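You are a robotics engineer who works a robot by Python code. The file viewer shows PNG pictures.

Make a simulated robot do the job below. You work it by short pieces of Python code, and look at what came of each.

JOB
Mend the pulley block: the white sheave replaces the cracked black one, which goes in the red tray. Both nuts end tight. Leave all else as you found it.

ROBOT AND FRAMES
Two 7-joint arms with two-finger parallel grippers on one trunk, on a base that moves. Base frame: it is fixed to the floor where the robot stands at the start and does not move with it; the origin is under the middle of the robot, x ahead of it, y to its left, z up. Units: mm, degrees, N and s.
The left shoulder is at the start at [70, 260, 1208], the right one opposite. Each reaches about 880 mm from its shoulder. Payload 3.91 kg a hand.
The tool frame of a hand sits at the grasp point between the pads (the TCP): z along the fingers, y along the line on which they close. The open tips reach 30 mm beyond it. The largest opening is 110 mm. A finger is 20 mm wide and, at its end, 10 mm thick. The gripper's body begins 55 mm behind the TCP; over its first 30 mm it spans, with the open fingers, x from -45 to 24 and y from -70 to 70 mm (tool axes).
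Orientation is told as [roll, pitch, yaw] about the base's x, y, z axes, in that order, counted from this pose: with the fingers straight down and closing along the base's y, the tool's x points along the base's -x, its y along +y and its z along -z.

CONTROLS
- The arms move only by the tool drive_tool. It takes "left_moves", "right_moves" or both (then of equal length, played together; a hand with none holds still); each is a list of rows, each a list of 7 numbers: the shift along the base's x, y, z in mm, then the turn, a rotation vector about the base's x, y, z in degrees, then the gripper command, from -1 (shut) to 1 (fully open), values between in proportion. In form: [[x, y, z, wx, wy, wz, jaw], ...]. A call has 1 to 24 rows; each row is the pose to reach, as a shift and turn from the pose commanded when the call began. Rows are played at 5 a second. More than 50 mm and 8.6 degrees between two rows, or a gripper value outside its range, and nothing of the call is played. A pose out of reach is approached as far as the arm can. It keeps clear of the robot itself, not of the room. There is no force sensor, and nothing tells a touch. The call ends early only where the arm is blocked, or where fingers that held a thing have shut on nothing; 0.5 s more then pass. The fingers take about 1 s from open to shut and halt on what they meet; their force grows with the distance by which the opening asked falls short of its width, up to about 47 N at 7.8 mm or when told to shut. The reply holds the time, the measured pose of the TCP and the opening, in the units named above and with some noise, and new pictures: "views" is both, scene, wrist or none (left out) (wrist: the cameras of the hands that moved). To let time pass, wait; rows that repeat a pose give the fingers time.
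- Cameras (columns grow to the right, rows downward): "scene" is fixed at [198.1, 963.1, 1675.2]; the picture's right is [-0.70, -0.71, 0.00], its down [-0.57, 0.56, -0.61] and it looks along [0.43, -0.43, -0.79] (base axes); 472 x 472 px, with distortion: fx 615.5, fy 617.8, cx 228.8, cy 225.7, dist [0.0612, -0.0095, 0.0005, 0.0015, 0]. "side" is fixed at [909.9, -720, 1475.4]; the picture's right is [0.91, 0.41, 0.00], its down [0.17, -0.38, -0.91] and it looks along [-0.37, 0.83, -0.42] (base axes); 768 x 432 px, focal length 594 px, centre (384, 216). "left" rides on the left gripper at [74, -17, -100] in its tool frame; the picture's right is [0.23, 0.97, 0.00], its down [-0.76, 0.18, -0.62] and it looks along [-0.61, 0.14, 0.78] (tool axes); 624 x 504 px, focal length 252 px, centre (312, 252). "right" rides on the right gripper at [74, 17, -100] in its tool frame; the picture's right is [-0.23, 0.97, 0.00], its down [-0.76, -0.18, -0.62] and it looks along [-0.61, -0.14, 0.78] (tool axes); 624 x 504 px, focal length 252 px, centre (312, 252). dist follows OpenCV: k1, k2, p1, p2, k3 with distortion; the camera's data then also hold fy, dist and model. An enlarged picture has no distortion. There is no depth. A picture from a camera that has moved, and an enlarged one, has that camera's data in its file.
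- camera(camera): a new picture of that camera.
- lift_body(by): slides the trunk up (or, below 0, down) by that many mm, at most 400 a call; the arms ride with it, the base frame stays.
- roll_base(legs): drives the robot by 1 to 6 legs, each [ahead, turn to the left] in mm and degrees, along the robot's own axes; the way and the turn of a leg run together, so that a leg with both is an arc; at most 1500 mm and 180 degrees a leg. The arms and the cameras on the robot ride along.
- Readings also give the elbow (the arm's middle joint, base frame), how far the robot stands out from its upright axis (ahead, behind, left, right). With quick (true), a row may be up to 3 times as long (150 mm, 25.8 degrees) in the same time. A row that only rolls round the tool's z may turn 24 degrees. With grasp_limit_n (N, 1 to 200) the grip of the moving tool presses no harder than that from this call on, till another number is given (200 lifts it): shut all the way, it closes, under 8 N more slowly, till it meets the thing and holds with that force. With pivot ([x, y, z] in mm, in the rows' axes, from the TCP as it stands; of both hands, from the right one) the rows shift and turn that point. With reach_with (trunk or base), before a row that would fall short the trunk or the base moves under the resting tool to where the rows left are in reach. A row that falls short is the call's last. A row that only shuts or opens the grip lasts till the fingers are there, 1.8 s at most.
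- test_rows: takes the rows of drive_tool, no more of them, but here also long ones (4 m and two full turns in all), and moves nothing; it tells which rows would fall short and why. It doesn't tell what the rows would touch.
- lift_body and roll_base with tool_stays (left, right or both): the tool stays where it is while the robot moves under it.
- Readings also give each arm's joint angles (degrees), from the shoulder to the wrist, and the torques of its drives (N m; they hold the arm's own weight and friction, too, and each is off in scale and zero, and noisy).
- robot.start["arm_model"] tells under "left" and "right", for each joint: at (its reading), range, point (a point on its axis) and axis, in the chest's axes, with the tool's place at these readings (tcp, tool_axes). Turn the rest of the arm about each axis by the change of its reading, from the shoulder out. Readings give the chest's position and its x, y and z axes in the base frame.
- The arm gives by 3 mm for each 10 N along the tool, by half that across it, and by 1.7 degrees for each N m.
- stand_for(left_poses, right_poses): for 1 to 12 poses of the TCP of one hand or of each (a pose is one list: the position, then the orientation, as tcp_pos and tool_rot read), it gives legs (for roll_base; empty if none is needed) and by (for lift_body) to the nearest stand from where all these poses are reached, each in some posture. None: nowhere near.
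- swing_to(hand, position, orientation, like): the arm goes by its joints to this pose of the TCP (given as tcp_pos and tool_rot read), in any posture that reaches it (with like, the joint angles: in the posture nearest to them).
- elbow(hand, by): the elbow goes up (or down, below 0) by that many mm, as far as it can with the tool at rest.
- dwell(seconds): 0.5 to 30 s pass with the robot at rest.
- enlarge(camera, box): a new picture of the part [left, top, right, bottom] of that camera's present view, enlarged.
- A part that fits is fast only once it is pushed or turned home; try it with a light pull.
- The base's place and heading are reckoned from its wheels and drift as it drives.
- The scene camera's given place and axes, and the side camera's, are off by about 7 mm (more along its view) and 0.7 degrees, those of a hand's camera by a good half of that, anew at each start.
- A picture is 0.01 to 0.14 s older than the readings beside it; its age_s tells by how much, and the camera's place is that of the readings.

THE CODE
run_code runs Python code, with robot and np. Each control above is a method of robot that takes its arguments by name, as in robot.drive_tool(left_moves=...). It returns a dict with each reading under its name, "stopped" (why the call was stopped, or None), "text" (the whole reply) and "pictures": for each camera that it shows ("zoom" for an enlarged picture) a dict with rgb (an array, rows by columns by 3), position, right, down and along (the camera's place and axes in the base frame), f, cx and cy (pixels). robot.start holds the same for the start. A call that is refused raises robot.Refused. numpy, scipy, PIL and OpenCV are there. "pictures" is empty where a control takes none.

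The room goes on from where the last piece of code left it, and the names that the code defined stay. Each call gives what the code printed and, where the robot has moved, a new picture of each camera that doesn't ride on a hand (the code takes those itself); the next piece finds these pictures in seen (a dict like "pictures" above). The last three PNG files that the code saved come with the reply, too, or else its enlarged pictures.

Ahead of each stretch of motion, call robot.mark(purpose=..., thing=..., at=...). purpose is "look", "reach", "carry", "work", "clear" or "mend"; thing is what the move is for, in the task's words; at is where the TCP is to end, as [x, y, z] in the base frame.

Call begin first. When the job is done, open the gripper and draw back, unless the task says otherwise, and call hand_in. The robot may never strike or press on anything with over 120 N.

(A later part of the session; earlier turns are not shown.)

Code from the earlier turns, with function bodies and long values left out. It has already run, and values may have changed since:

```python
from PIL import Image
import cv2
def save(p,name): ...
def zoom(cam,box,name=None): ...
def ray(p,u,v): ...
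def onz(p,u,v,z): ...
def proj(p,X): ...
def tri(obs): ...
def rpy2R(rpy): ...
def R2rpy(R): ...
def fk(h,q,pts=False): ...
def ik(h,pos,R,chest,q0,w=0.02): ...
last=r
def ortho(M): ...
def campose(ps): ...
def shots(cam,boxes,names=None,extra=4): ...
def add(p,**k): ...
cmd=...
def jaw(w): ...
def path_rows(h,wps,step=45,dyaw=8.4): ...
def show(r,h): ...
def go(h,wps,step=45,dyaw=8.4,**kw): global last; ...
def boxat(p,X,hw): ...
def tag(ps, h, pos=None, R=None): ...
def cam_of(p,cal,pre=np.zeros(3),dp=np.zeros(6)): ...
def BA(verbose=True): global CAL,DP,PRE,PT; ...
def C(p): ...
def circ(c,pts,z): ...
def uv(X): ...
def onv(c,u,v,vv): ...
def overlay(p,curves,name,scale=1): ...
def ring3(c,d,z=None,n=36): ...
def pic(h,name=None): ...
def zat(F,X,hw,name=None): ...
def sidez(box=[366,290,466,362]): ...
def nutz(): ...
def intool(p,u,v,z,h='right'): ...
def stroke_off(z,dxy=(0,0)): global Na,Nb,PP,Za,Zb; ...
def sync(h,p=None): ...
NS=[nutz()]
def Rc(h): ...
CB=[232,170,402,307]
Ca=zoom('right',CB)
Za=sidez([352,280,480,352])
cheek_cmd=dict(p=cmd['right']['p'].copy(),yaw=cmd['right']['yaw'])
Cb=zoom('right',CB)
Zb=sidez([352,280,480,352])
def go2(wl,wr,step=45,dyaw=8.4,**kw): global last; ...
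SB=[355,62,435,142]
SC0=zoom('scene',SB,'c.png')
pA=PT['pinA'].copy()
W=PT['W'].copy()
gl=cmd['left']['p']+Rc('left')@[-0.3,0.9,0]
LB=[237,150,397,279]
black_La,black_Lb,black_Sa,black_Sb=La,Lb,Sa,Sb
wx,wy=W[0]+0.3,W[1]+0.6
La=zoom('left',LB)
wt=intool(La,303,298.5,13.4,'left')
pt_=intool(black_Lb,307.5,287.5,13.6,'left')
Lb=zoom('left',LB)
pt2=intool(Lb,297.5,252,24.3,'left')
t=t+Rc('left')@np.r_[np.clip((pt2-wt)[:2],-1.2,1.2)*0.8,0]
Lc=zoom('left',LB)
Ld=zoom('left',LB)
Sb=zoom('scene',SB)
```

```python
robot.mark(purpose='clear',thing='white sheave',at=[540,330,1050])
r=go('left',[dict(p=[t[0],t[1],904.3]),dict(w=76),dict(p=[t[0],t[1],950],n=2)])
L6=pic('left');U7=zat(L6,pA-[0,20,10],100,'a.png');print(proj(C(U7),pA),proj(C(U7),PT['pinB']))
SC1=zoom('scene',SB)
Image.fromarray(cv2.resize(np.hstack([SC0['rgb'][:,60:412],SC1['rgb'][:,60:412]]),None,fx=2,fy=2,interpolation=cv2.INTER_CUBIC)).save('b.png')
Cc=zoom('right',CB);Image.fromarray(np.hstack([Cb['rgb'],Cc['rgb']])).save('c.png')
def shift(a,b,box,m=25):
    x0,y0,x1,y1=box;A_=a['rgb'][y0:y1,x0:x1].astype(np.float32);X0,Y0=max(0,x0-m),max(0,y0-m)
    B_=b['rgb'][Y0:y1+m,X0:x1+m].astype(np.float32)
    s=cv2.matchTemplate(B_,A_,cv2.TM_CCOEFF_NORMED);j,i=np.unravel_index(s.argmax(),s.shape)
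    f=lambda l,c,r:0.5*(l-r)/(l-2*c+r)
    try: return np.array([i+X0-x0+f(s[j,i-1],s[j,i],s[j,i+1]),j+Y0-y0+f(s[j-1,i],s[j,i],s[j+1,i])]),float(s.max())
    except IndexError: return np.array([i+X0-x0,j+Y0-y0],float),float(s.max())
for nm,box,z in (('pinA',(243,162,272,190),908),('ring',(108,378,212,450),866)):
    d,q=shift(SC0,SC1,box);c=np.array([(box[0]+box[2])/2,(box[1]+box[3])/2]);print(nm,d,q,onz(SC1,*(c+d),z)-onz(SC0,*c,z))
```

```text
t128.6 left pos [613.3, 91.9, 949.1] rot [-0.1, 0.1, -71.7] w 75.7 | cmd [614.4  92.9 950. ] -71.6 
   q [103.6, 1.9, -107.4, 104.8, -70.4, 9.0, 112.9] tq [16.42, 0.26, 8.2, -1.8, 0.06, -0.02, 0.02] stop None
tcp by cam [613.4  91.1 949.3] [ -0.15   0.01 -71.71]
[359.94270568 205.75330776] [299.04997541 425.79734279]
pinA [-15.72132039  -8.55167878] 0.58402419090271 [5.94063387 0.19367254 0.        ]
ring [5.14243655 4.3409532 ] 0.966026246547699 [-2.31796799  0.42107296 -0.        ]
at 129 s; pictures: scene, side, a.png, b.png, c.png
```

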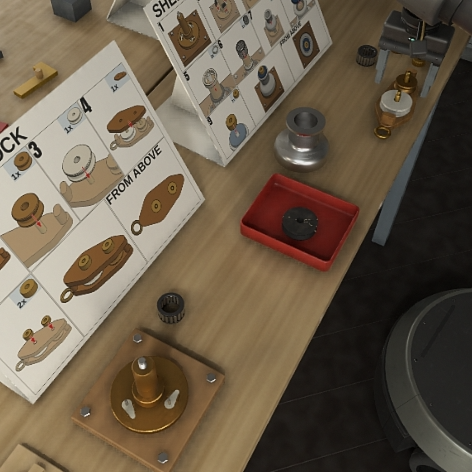

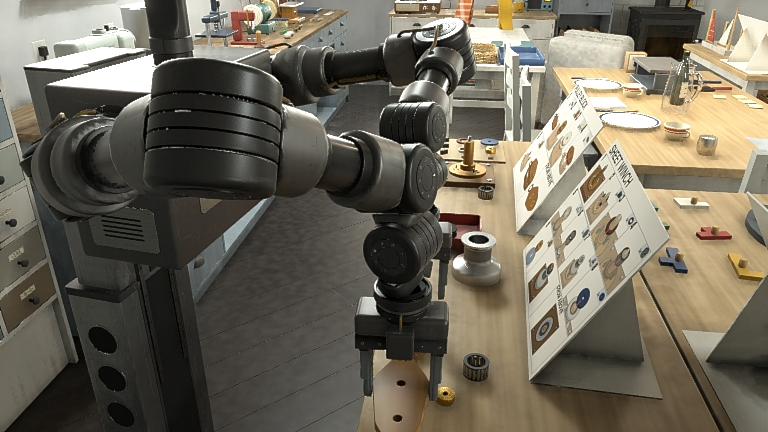

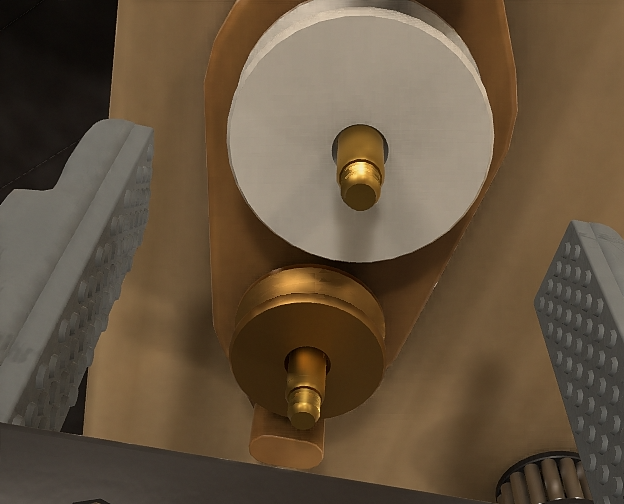

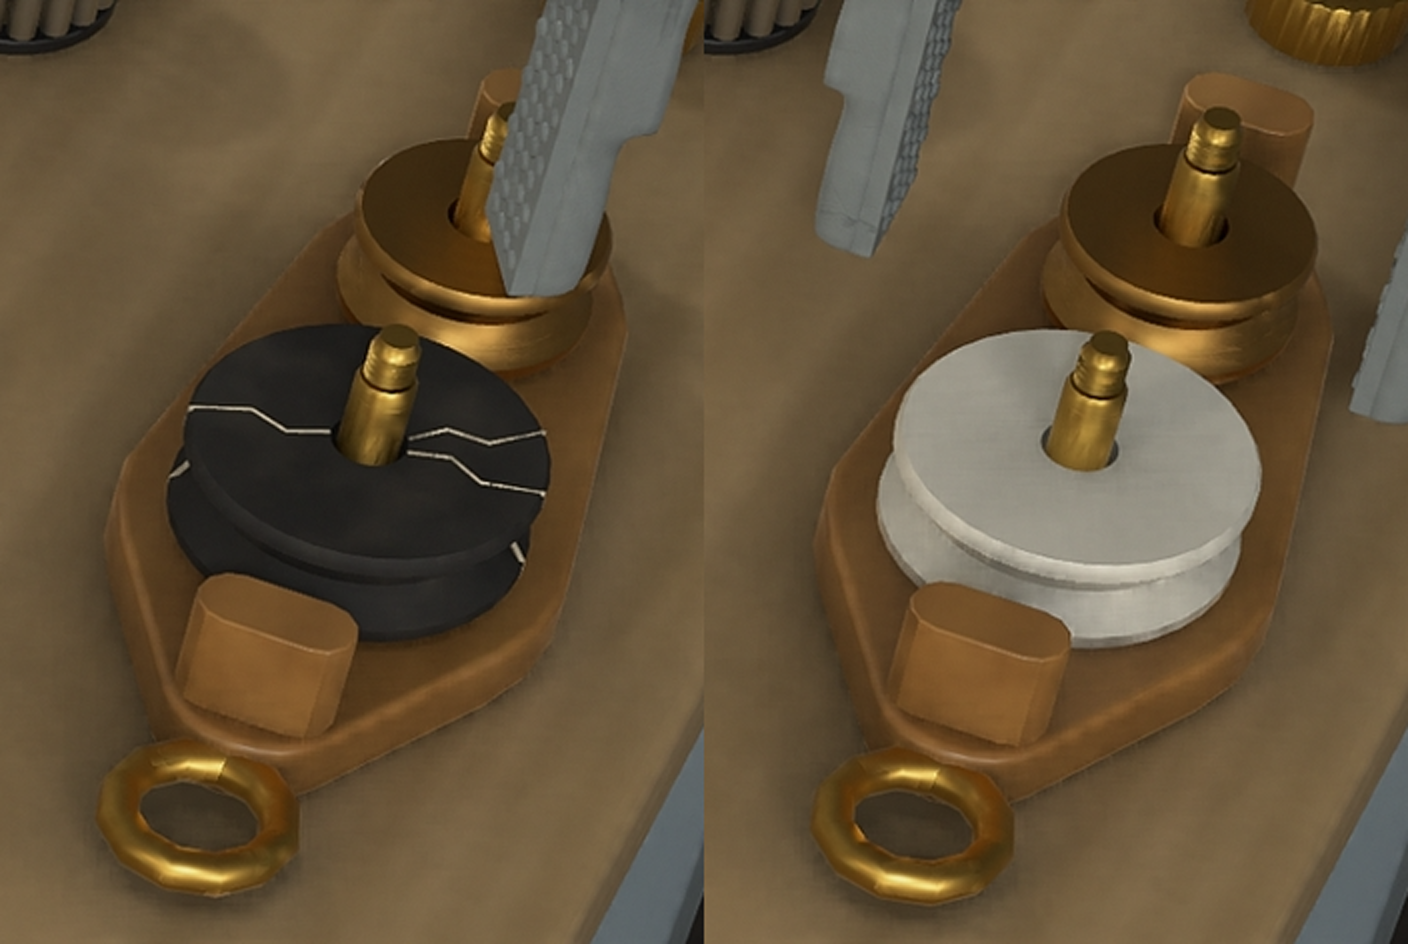

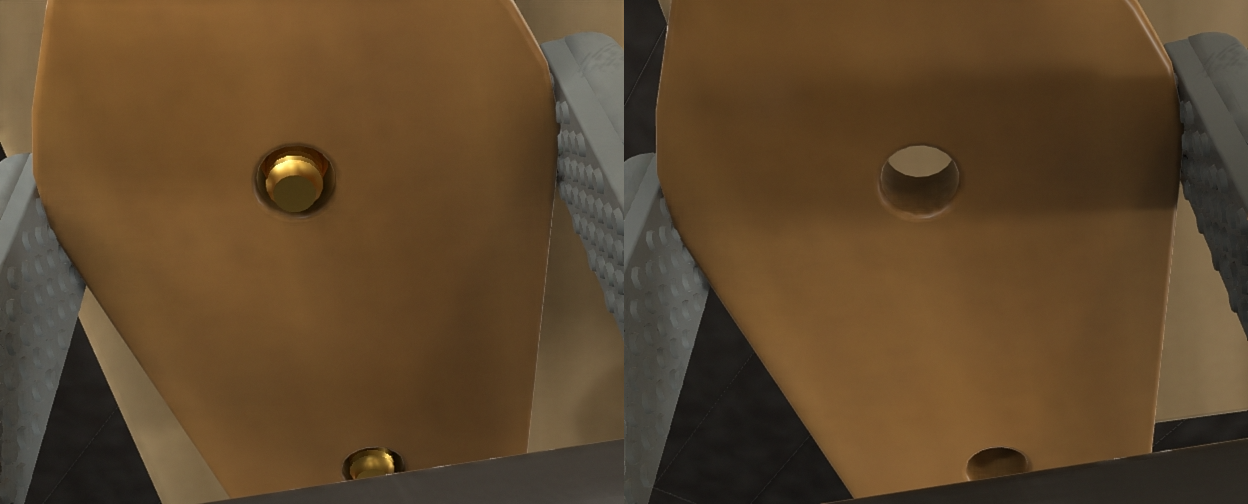

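```python
a2=onz(C(U7),360,197,910.4);b2=onz(C(U7),304,422,910.4);print(a2-pA,b2-PT['pinB'])
angf=lambda a,b:np.degrees(np.arctan2(*(a-b)[[1,0]]))-180
print(angf(a2,b2),angf(pA,PT['pinB']))
dA=onz(SC1,262.7,171.5,910)-onz(SC0,261,167.5,910);print('scene dA',dA)
for nm,box,z in (('post',(148,300,240,372),880),('far post',(285,25,312,70),885),('side',(105,215,140,330),868)):
    d,q=shift(SC0,SC1,box,10);c=np.array([(box[0]+box[2])/2,(box[1]+box[3])/2]);print(nm,d,q,onz(SC1,*(c+d),z)-onz(SC0,*c,z))
dA=(dA+(a2-pA))/2;dy_=angf(a2,b2)-angf(pA,PT['pinB'])
g2=cheek_cmd['p']+dA-Rc('right')@[0,0.2,0];y2=cheek_cmd['yaw']+dy_;print(g2,y2)
assert np.linalg.norm(dA)<3 and abs(dy_)<2
robot.mark(purpose='carry',thing='top cheek of the pulley block',at=[g2[0],g2[1],918.5])
wl=[dict(p=[610,106,978],n=1),dict(p=[598,142,1000],n=1),dict(p=[535,385,1050],yaw=-30,n=7)]
wr=[dict(p=[686,-150,972],n=2),dict(p=[g2[0]+7,g2[1]-22,965],yaw=y2,n=6),dict(p=[g2[0],g2[1],956]),dict(p=[g2[0],g2[1],943],n=2)]
r=go2(wl,wr)
Cd=zoom('right',CB);Zc=sidez([352,280,480,352]);Pn=pic('right','a.png')
Image.fromarray(np.hstack([Cb['rgb'],Cd['rgb']])).save('b.png')
Image.fromarray(np.vstack([Zb['rgb'],Zc['rgb']])).save('c.png')
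```

```text
[-1.01657363  1.64467826  0.0171021 ] [ 0.45508068  1.65827553 -0.13384542]
-70.62046968427394 -71.90268632639474
scene dA [-1.51734544  1.18791516  0.        ]
post [2.90568659 4.86115356] 0.5574797987937927 [-1.98454113  1.15511094  0.        ]
far post [0.63542551 2.68252596] 0.8489466905593872 [-0.98403434  1.01100598  0.        ]
side [3.15223129 2.08836065] 0.9220076203346252 [-1.33098339  0.074761    0.        ]
[614.4544779   90.58763074 919.50855105] -70.32373300138035
t132.1 left pos [536.3, 383.2, 1050.3] rot [-0.4, 0.1, -30.1] w 75.7 | cmd [ 535.  385. 1050.] -30 
   q [129.1, 47.8, -120.8, 130.7, -73.0, 19.1, 131.0] tq [10.67, -7.12, 7.81, -2.63, 0.15, -0.02, 0.04] stop None
t132.1 right pos [615.0, 90.3, 943.0] rot [0.0, 0.0, -70.2] w 72.4 | cmd [614.5  90.6 943. ] -70.3 
   q [108.1, -5.3, -114.9, 100.3, -60.9, 13.1, -86.8] tq [20.88, 2.26, 6.96, -1.08, 0.02, -0.31, 0.04] stop None
tcp by cam [613.4  90.2 942.5] [  0.1   -0.06 -70.33]
at 132 s; pictures: scene, side, a.png, b.png, c.png
```

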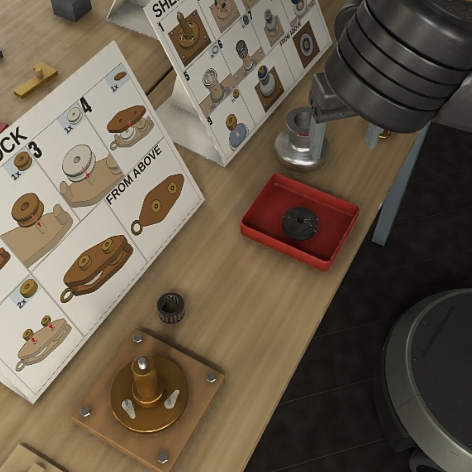

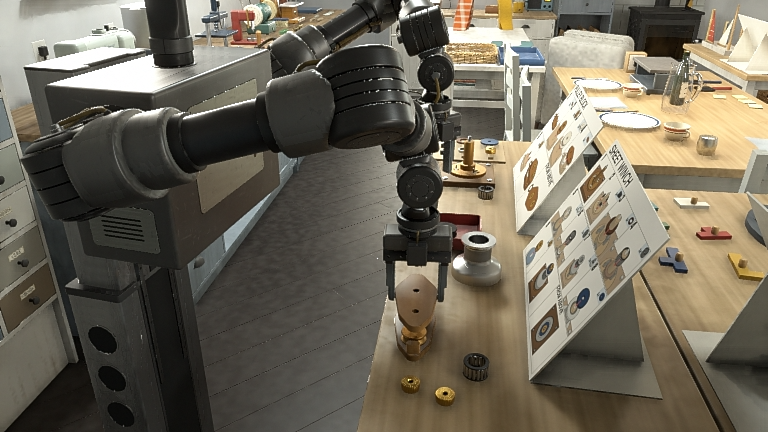

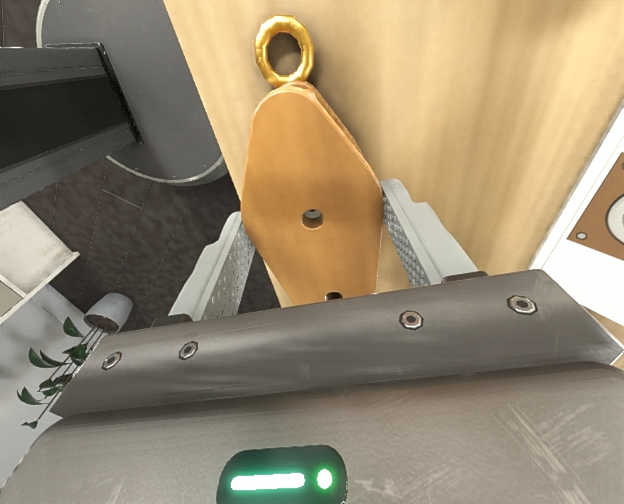

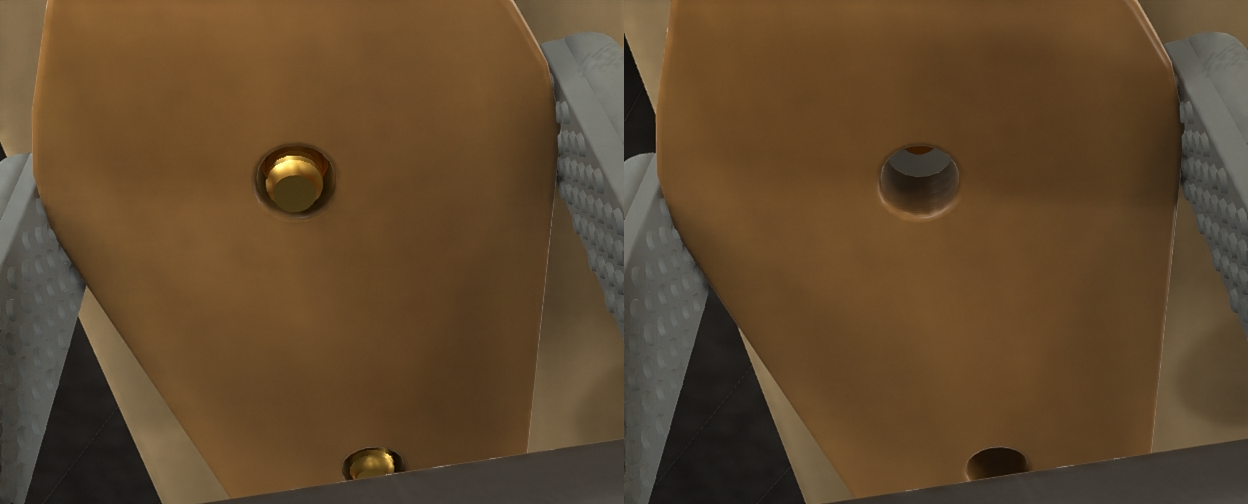

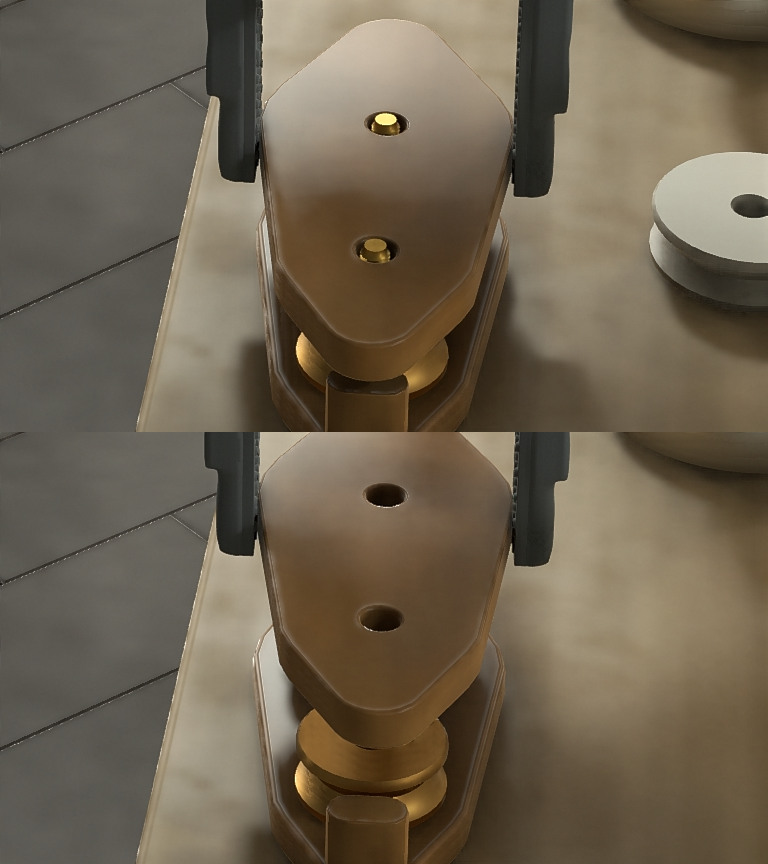

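```python
print('then holes',onz(C(Zb),386.5,124,908.8),onz(C(Zb),377,250,908.8),'pins',onz(C(Zb),385,119.5,910.4),onz(C(Zb),375,245.5,910.4))
hA=onz(C(Zc),385,62,926.5);hB=onz(C(Zc),381.5,185.5,926.5);print('now holes',hA,hB,angf(hA,hB))
for nm,box,z in (('post',(320,392,415,424),885),('left',(250,290,272,400),868),('right',(484,270,512,350),868)):
    d,q=shift(Zb,Zc,box,7);c=np.array([(box[0]+box[2])/2,(box[1]+box[3])/2]);print(nm,d,q,onz(C(Zc),*(c+d),z)-onz(C(Zb),*c,z))
print('pin edge',intool(Cd,294.5,153.5,32.3),'hole',intool(Cd,296,181,16.2))
```

```text
then holes [614.96044011  91.25225655 908.8       ] [634.48598051  32.54240753 908.8       ] pins [614.56817276  90.95178806 910.4       ] [634.01957489  32.12917375 910.4       ]
now holes [612.35201667  95.53247281 926.5       ] [633.5051195   37.18275954 926.5       ] -70.07326352323184
post [-0.03552677  0.05348784] 0.94394451379776 [-0.00046424 -0.02488355  0.        ]
left [4. 7.] 0.5121551752090454 [ 2.24172972 -2.49261273  0.        ]
right [-2.97425725 -3.86945069] 0.8834940791130066 [-1.37166824  1.38644855  0.        ]
pin edge [-1.09158451 -1.18201302 32.3       ] hole [ 3.52021589  0.13454353 16.2       ]
at 132 s; pictures: none, as the robot has not moved
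```

```python
g3=cmd['right']['p']+Rc('right')@[-1.5,-0.2,0]
r=go('right',[dict(p=[g3[0],g3[1],941],yaw=-70.9),dict(p=[g3[0],g3[1],931.5],n=3)])
Ce=zoom('right',CB);Zd=sidez([352,280,480,352])
Image.fromarray(np.hstack([Cb['rgb'],Ce['rgb']])).save('b.png')
Image.fromarray(np.vstack([Zb['rgb'],Zd['rgb']])).save('c.png')
```

```text
t133.2 right pos [614.9, 89.5, 929.3] rot [0.0, 0.0, -70.8] w 72.4 | cmd [614.8  89.1 931.5] -70.9 
   q [106.7, -5.4, -115.6, 100.1, -60.5, 11.7, -86.6] tq [20.6, 2.04, 6.89, -0.53, 0.04, -0.38, 0.08] stop None
at 133 s; pictures: scene, side, b.png, c.png
```

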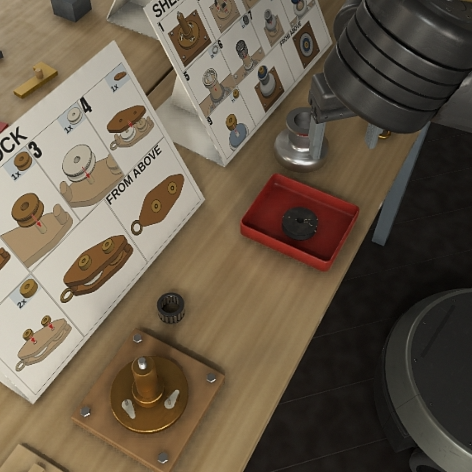

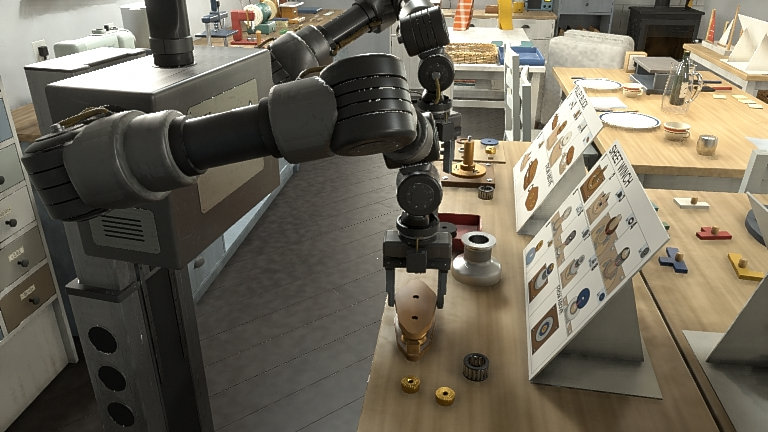

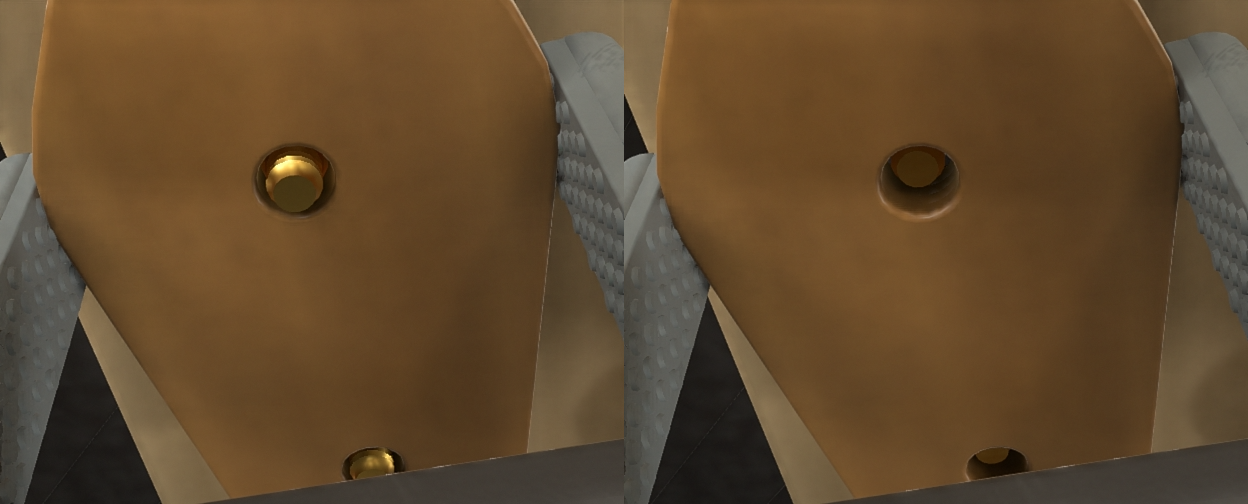

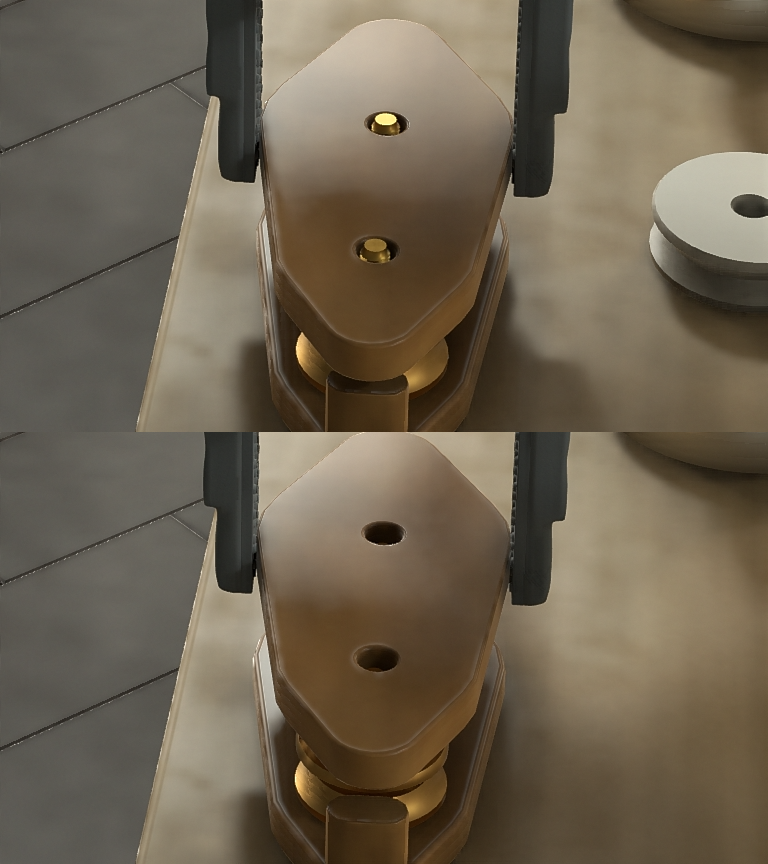

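```python
g3=cmd['right']['p']+Rc('right')@[0,-0.3,0]
r=go('right',[dict(p=[g3[0],g3[1],928]),dict(p=[g3[0],g3[1],918],n=3)])
Cf=zoom('right',CB);Ze=sidez([352,280,480,352])
Image.fromarray(np.hstack([Ca['rgb'],Cf['rgb']])).save('b.png')
Image.fromarray(np.vstack([Za['rgb'],Ze['rgb']])).save('c.png')
```

```text
t134.3 right pos [614.7, 88.4, 917.6] rot [0.2, -0.1, -70.8] w 72.4 | cmd [614.5  89.  918. ] -70.9 
   q [105.3, -5.6, -116.6, 99.5, -60.1, 10.5, -87.0] tq [20.95, 2.63, 7.01, -0.71, 0.2, -0.58, -0.02] stop None
at 134 s; pictures: scene, side, b.png, c.png
```

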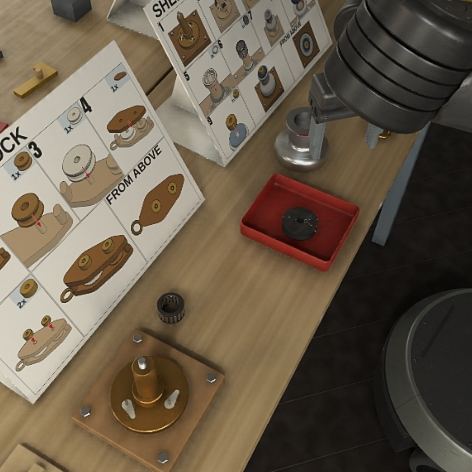

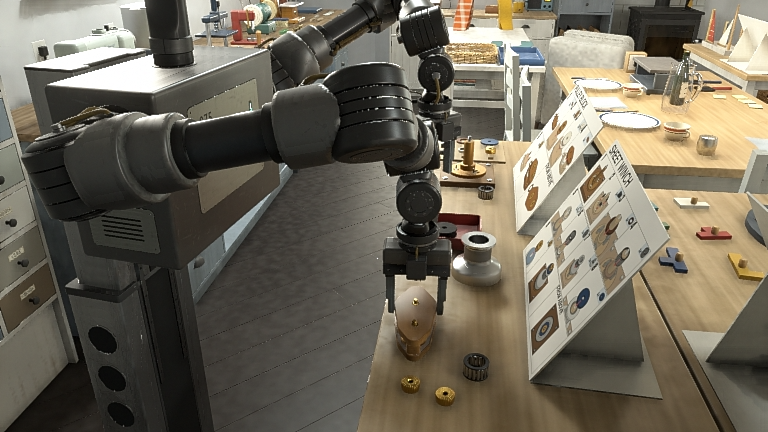

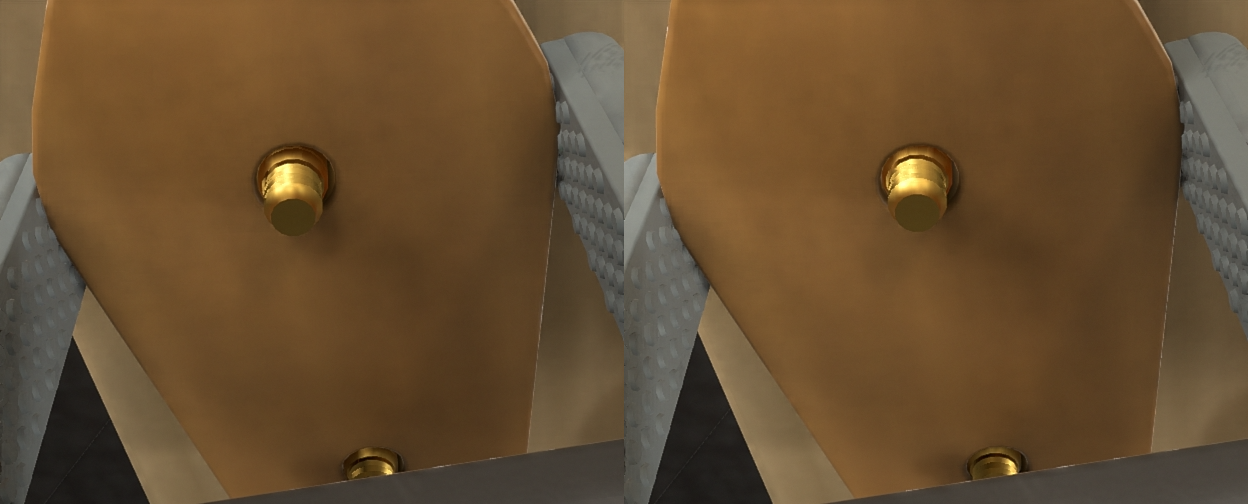

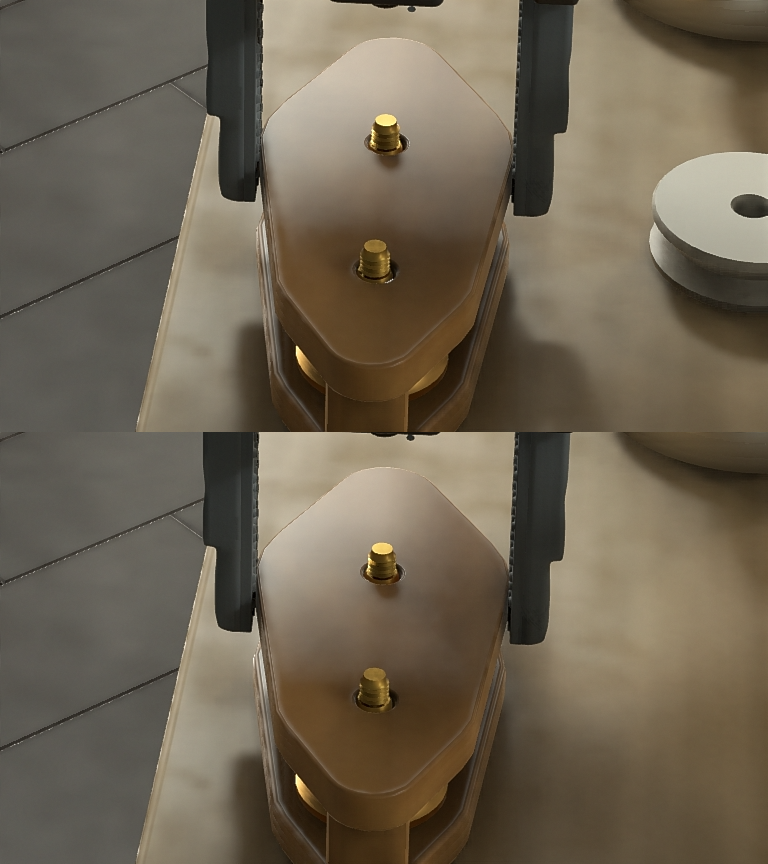

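```python
pinA_t=intool(Cf,293.5,212.5,917.7-910.4);pinA_cmd=cmd['right']['p']+Rc('right')@np.r_[pinA_t[:2],0];print(pinA_t,pinA_cmd)
robot.mark(purpose='clear',thing='top cheek of the pulley block',at=[g3[0],g3[1],955])
r=go('right',[dict(w=90)])
robot.mark(purpose='reach',thing='second nut',at=[722,-68,892])
r=go('right',[dict(p=[g3[0],g3[1],945]),dict(p=[g3[0]+12,g3[1]-18,965],yaw=-63),dict(p=[700,-42,958],yaw=-39,w=44,n=4),dict(p=[719,-65,930],yaw=-31),dict(p=[722,-68,905],yaw=-30),dict(p=[722,-68,892.3],n=2),dict(w=0)])
Na=nutz();Zf=sidez([352,280,480,352]);save(Zf,'b.png');save(Na,'a.png')
```

```text
[ 4.15524065 -0.05822916  7.3       ] [613.07303639  92.91714569 918.        ]
t134.9 right pos [615.0, 88.6, 917.4] rot [0.2, -0.1, -70.8] w 89.5 | cmd [614.5  89.  918. ] -70.9 
   q [105.3, -5.6, -116.6, 99.4, -60.1, 10.5, -87.0] tq [20.08, 1.9, 6.86, -0.58, 0.07, -0.25, -0.01] stop None
t138.2 right pos [723.7, -67.9, 892.0] rot [-0.1, 0.2, -30.1] w 27.0 | cmd [722.  -68.  892.3] -30 
   q [106.4, 13.1, -131.4, 96.9, -51.0, 11.9, -150.3] tq [23.19, -0.32, 6.29, -0.99, 0.02, -0.27, 0.03] stop None
at 138 s; pictures: scene, side, b.png, a.png
```

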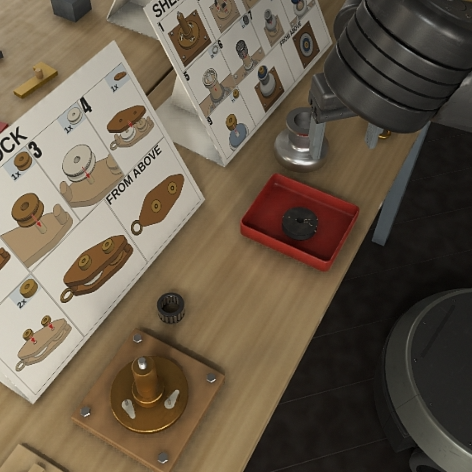

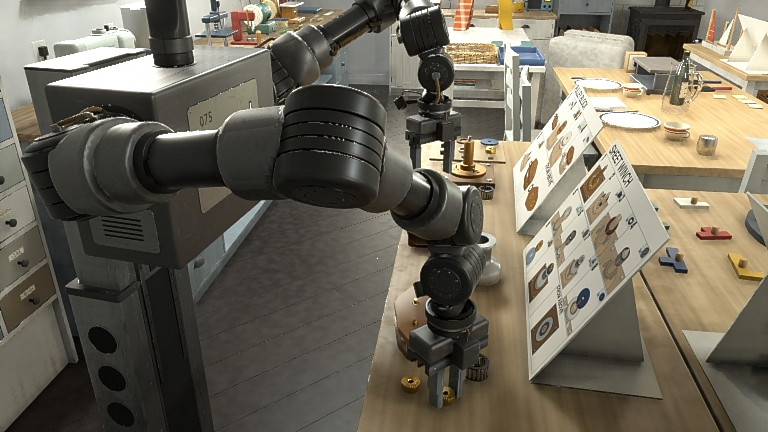

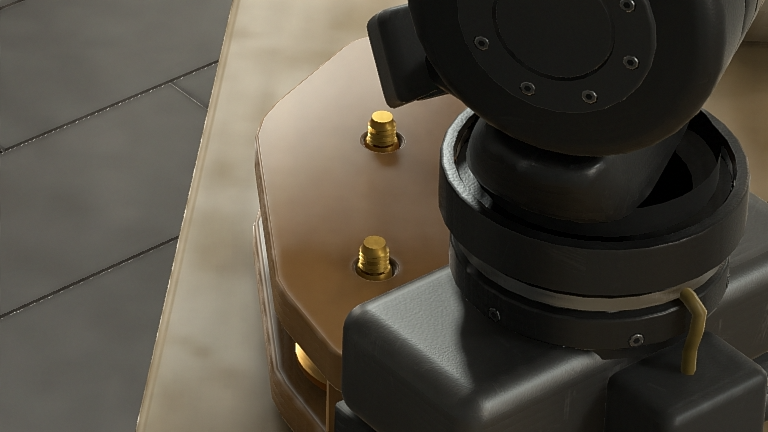

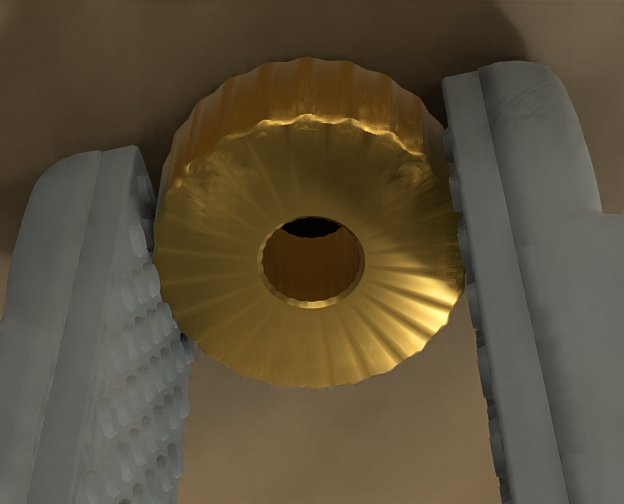

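```python
sA=onz(C(Zf),381.5,116.3,910.4);sB=onz(C(Zf),374,242,910.4);print(sA,sB,np.linalg.norm(sA-sB),angf(sA,sB))
tA=np.array([615.3,91,0])+(sA-[614.57,90.95,0]);print(tA, intool(Na,311.5,262,20))
robot.mark(purpose='carry',thing='second nut',at=[tA[0],tA[1],938])
r=go('right',[dict(p=[722,-68,915],yaw=-28),dict(p=[710,-52,948],yaw=-20),dict(p=[680,-8,963],yaw=-12),dict(p=[tA[0]+10,tA[1]-15,961],yaw=7,n=3),dict(p=[tA[0],tA[1],955],yaw=12),dict(p=[tA[0],tA[1],946.5],n=2)])
Pa=pic('right');Vb=zat(Pa,sB,52);Nb=nutz();Zg=sidez([352,280,480,352])
Image.fromarray(np.hstack([Vb['rgb'],Nb['rgb']])).save('a.png');print(proj(C(Vb),sB))
Image.fromarray(cv2.resize(np.hstack([Zf['rgb'][0:300,280:500],Zg['rgb'][0:300,280:500]]),None,fx=3,fy=3,interpolation=cv2.INTER_CUBIC)).save('b.png')
```

```text
[613.06150531  92.09656476 910.4       ] [633.19169152  33.53513939 910.4       ] 61.924671489651075 -71.02985798638808
[613.79150531  92.14656476 910.4       ] [-0.42285485 -0.08821468 20.        ]
t140.7 right pos [614.1, 91.0, 945.5] rot [-0.1, 0.1, 11.8] w 27.0 | cmd [613.8  92.1 946.5] 12 
   q [113.9, -8.0, -122.6, 101.6, -50.5, 16.6, -165.5] tq [20.41, 3.6, 6.19, -1.33, 0.03, -0.31, 0.08] stop None
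tcp by cam [612.9  92.3 946.2] [-0.15  0.07 11.84]
[312.17883143 257.19891295]
at 141 s; pictures: scene, side, a.png, b.png
```

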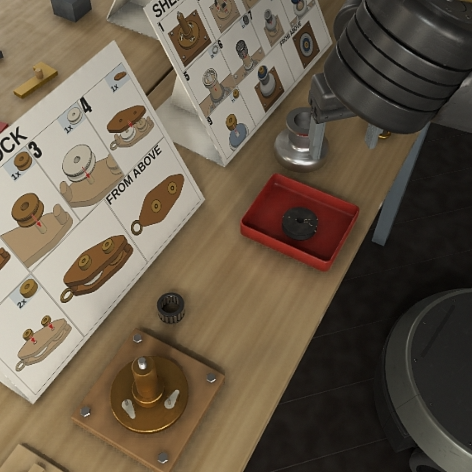

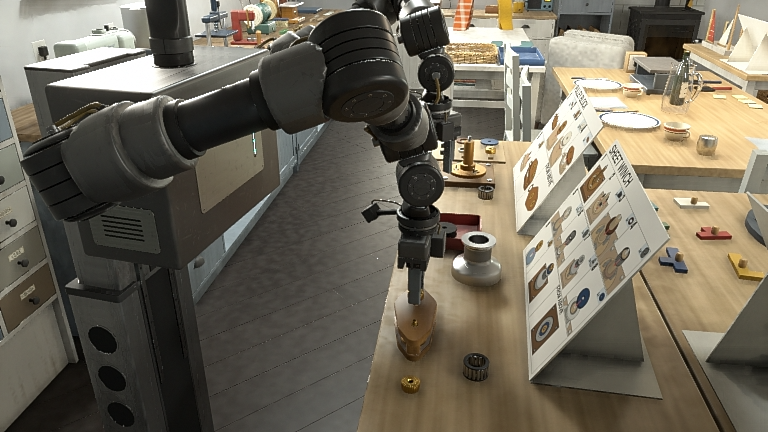

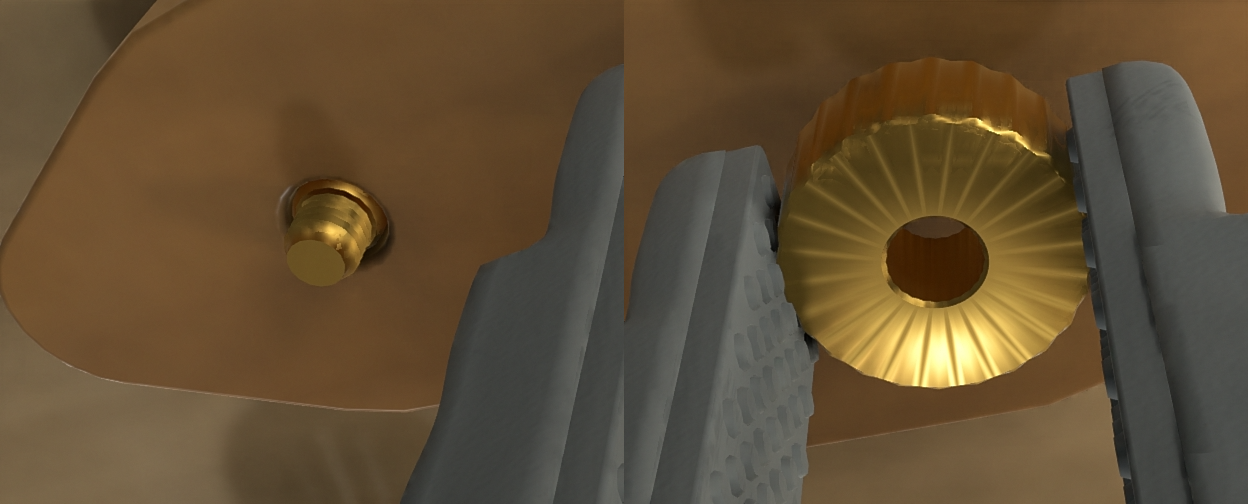

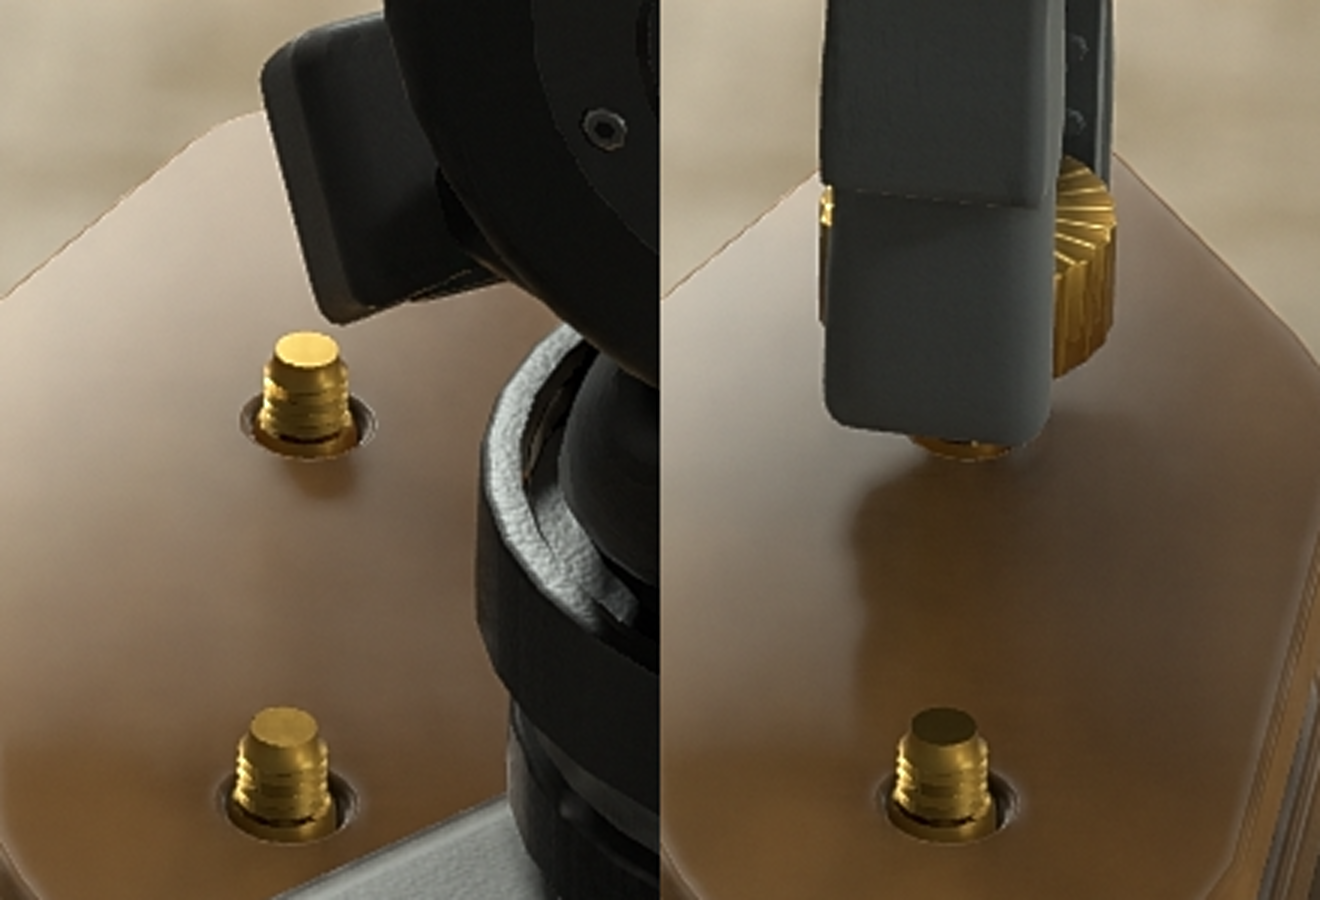

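```python
bt=intool(Vb,316,262.5,945.9-910.4);at=bt+Rc('right').T@((sA-sB)*62.2/np.linalg.norm(sA-sB));print('pin A in tool',at)
d=np.clip((at-[-0.4,-0.1,0])*[0.3,0.8,0],-1,1);tA=cmd['right']['p']+Rc('right')@d;print(tA)
r=go('right',[dict(p=[tA[0],tA[1],944]),dict(p=[tA[0],tA[1],937],n=3)])
N1_=nutz()
robot.mark(purpose='work',thing='second nut',at=[tA[0],tA[1],934])
if last['right_tcp_pos'][2]<941:
    r=go('right',[dict(yaw=-60,n=4),dict(yaw=-328)],dyaw=23.9)
N2_=nutz();Zh=sidez([352,280,480,352])
Image.fromarray(np.hstack([N1_['rgb'],N2_['rgb']])).save('a.png')
Image.fromarray(np.vstack([Zg['rgb'],Zh['rgb']])).save('c.png')
```

```text
pin A in tool [-0.18008118  1.01300028 35.5       ]
[613.54184678  93.0037905  946.5       ]
t141.8 right pos [613.3, 92.5, 938.4] rot [0.0, 0.1, 11.8] w 27.0 | cmd [613.5  93.  937. ] 12 
   q [112.9, -8.3, -123.1, 101.1, -50.3, 15.9, -165.7] tq [17.51, 3.35, 4.51, -1.46, -0.15, -0.32, -0.02] stop None
t145.4 right pos [614.5, 91.1, 938.2] rot [0.0, 0.0, 32.1] w 27.0 | cmd [613.5  93.  937. ] -328 
   q [102.0, -3.7, -107.5, 98.5, -70.3, 9.2, 167.7] tq [19.34, 1.85, 7.1, 0.56, -0.29, 0.05, 0.11] stop None
at 145 s; pictures: scene, side, a.png, c.png
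```

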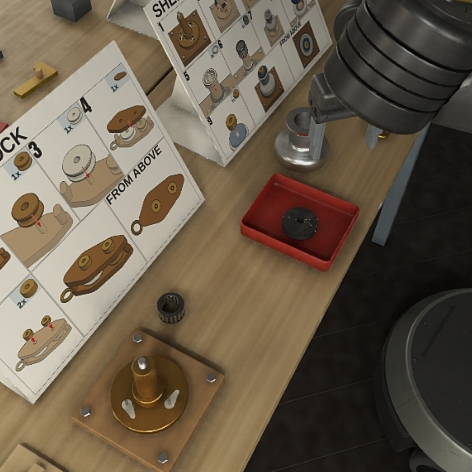

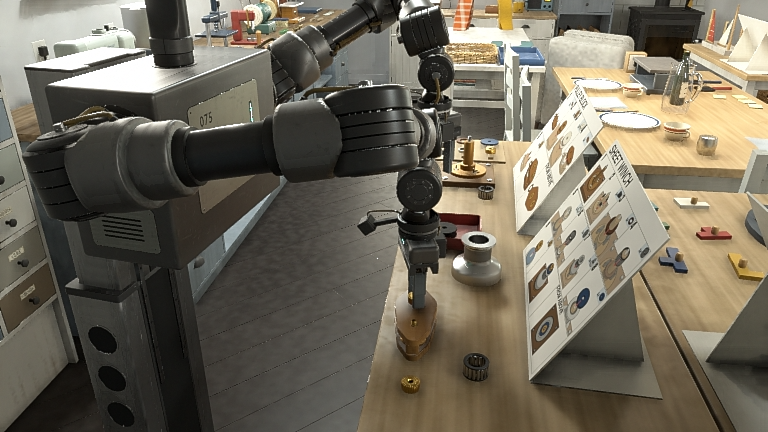

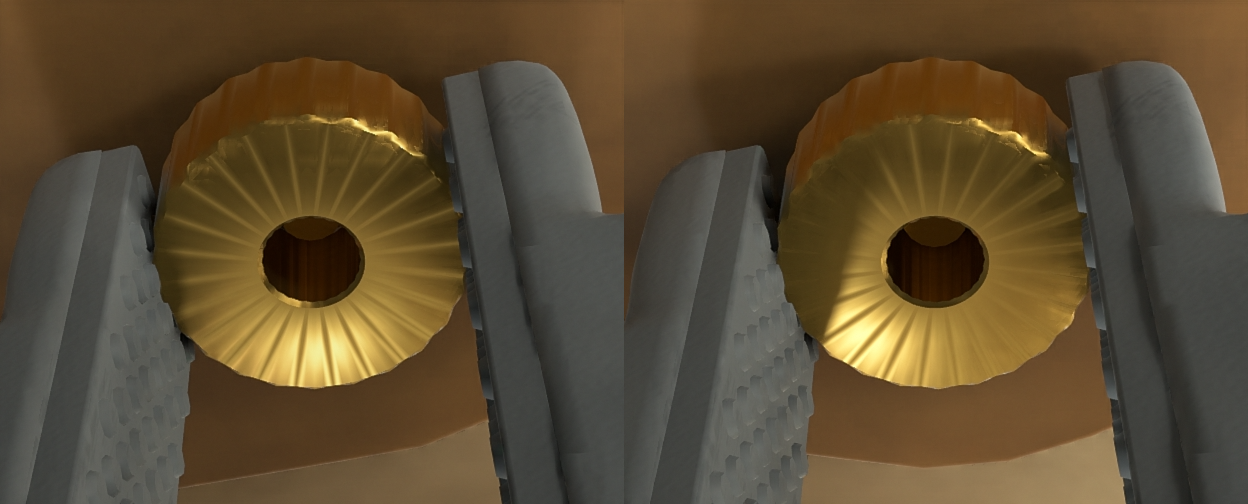

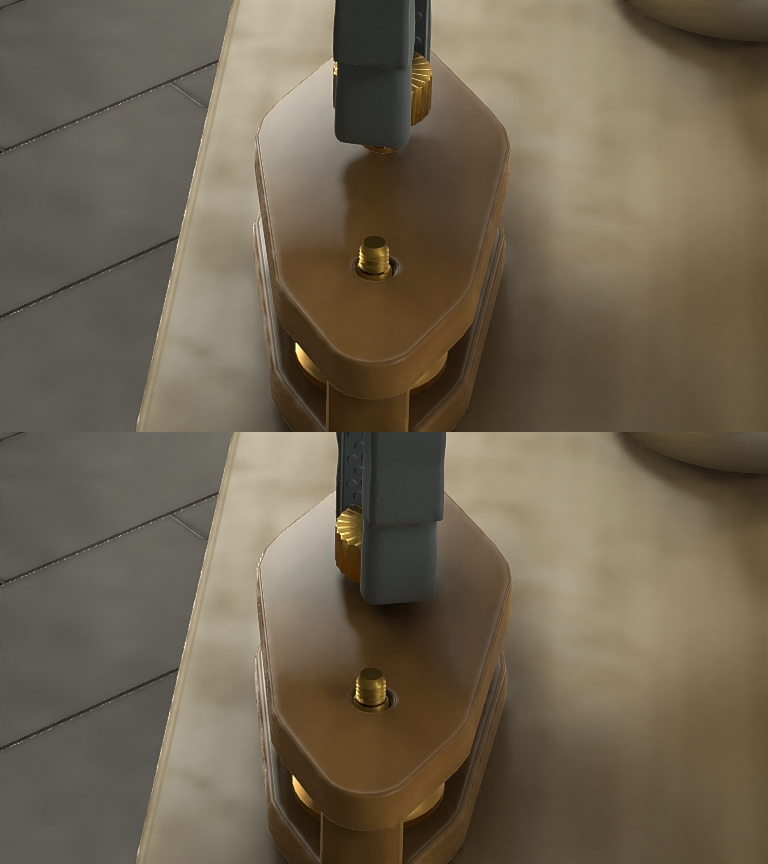

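```python
def stroke_on(zgrip,press=2.2,to=-328,xy=None,frm=12):
    p=cmd['right']['p'].copy();p[2]=zgrip
    if xy is not None:p[:2]=xy
    go('right',[dict(p=p,w=42),dict(w=42),dict(yaw=frm),dict(w=0)],dyaw=23.9)
    assert not last['stopped'] and 24<last['right_grip_width']<29
    NS.append(nutz())
    go('right',[dict(p=p-[0,0,press],yaw=frm-6),dict(yaw=to)],dyaw=23.9)
    NS.append(nutz());ZZ.append(sidez([352,280,480,352]))
    assert not last['stopped']
NS=[];ZZ=[Zh]
for k in range(3): stroke_on(938.3-1.18*k,xy=(613.8,92.6))
Image.fromarray(np.hstack([n['rgb'][150:350,222:402] for n in NS])).save('b.png')
Image.fromarray(np.hstack([z['rgb'][:,230:540] for z in ZZ])).save('c.png')
```

```text
t150.5 right pos [614.3, 91.3, 937.0] rot [0.1, -0.1, 11.7] w 26.9 | cmd [613.8  92.6 938.3] 12 
   q [115.9, -10.1, -127.6, 102.1, -44.1, 16.9, -163.5] tq [20.88, 4.28, 5.78, -1.37, -0.12, -0.2, 0.1] stop None
t154.6 right pos [614.3, 91.9, 936.2] rot [0.1, 0.0, 32.0] w 26.9 | cmd [613.8  92.6 936.1] -328 
   q [100.6, -3.3, -105.8, 98.3, -72.1, 8.2, 167.1] tq [19.06, 0.54, 6.86, -0.48, 0.09, -0.43, -0.05] stop None
t159.7 right pos [613.9, 92.3, 936.4] rot [0.0, -0.1, 12.0] w 26.3 | cmd [613.8  92.6 937.1] 12 
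   q [116.0, -10.6, -128.1, 101.7, -43.6, 17.1, -163.4] tq [20.58, 4.02, 6.1, -2.44, 0.08, -0.42, 0.04] stop None
t163.2 right pos [614.5, 92.2, 934.3] rot [0.0, -0.1, 32.1] w 26.2 | cmd [613.8  92.6 934.9] -328 
   q [100.1, -3.3, -105.1, 98.1, -73.1, 7.6, 166.8] tq [21.09, 1.33, 8.12, -0.29, 0.11, -0.2, 0.01] stop None
t168.3 right pos [614.9, 91.6, 936.1] rot [0.0, -0.1, 12.2] w 26.5 | cmd [613.8  92.6 935.9] 12 
   q [115.9, -10.5, -128.1, 101.8, -43.5, 17.1, -163.8] tq [18.45, 4.5, 4.02, -2.18, -0.27, -0.52, -0.01] stop None
t171.8 right pos [613.2, 91.1, 935.8] rot [0.0, -0.1, 32.2] w 26.5 | cmd [613.8  92.6 933.7] -328 
   q [100.5, -3.3, -106.0, 98.1, -72.1, 8.1, 166.8] tq [17.84, 1.38, 6.2, 0.94, -0.3, -0.02, 0.09] stop None
at 172 s; pictures: scene, side, b.png, c.png
```

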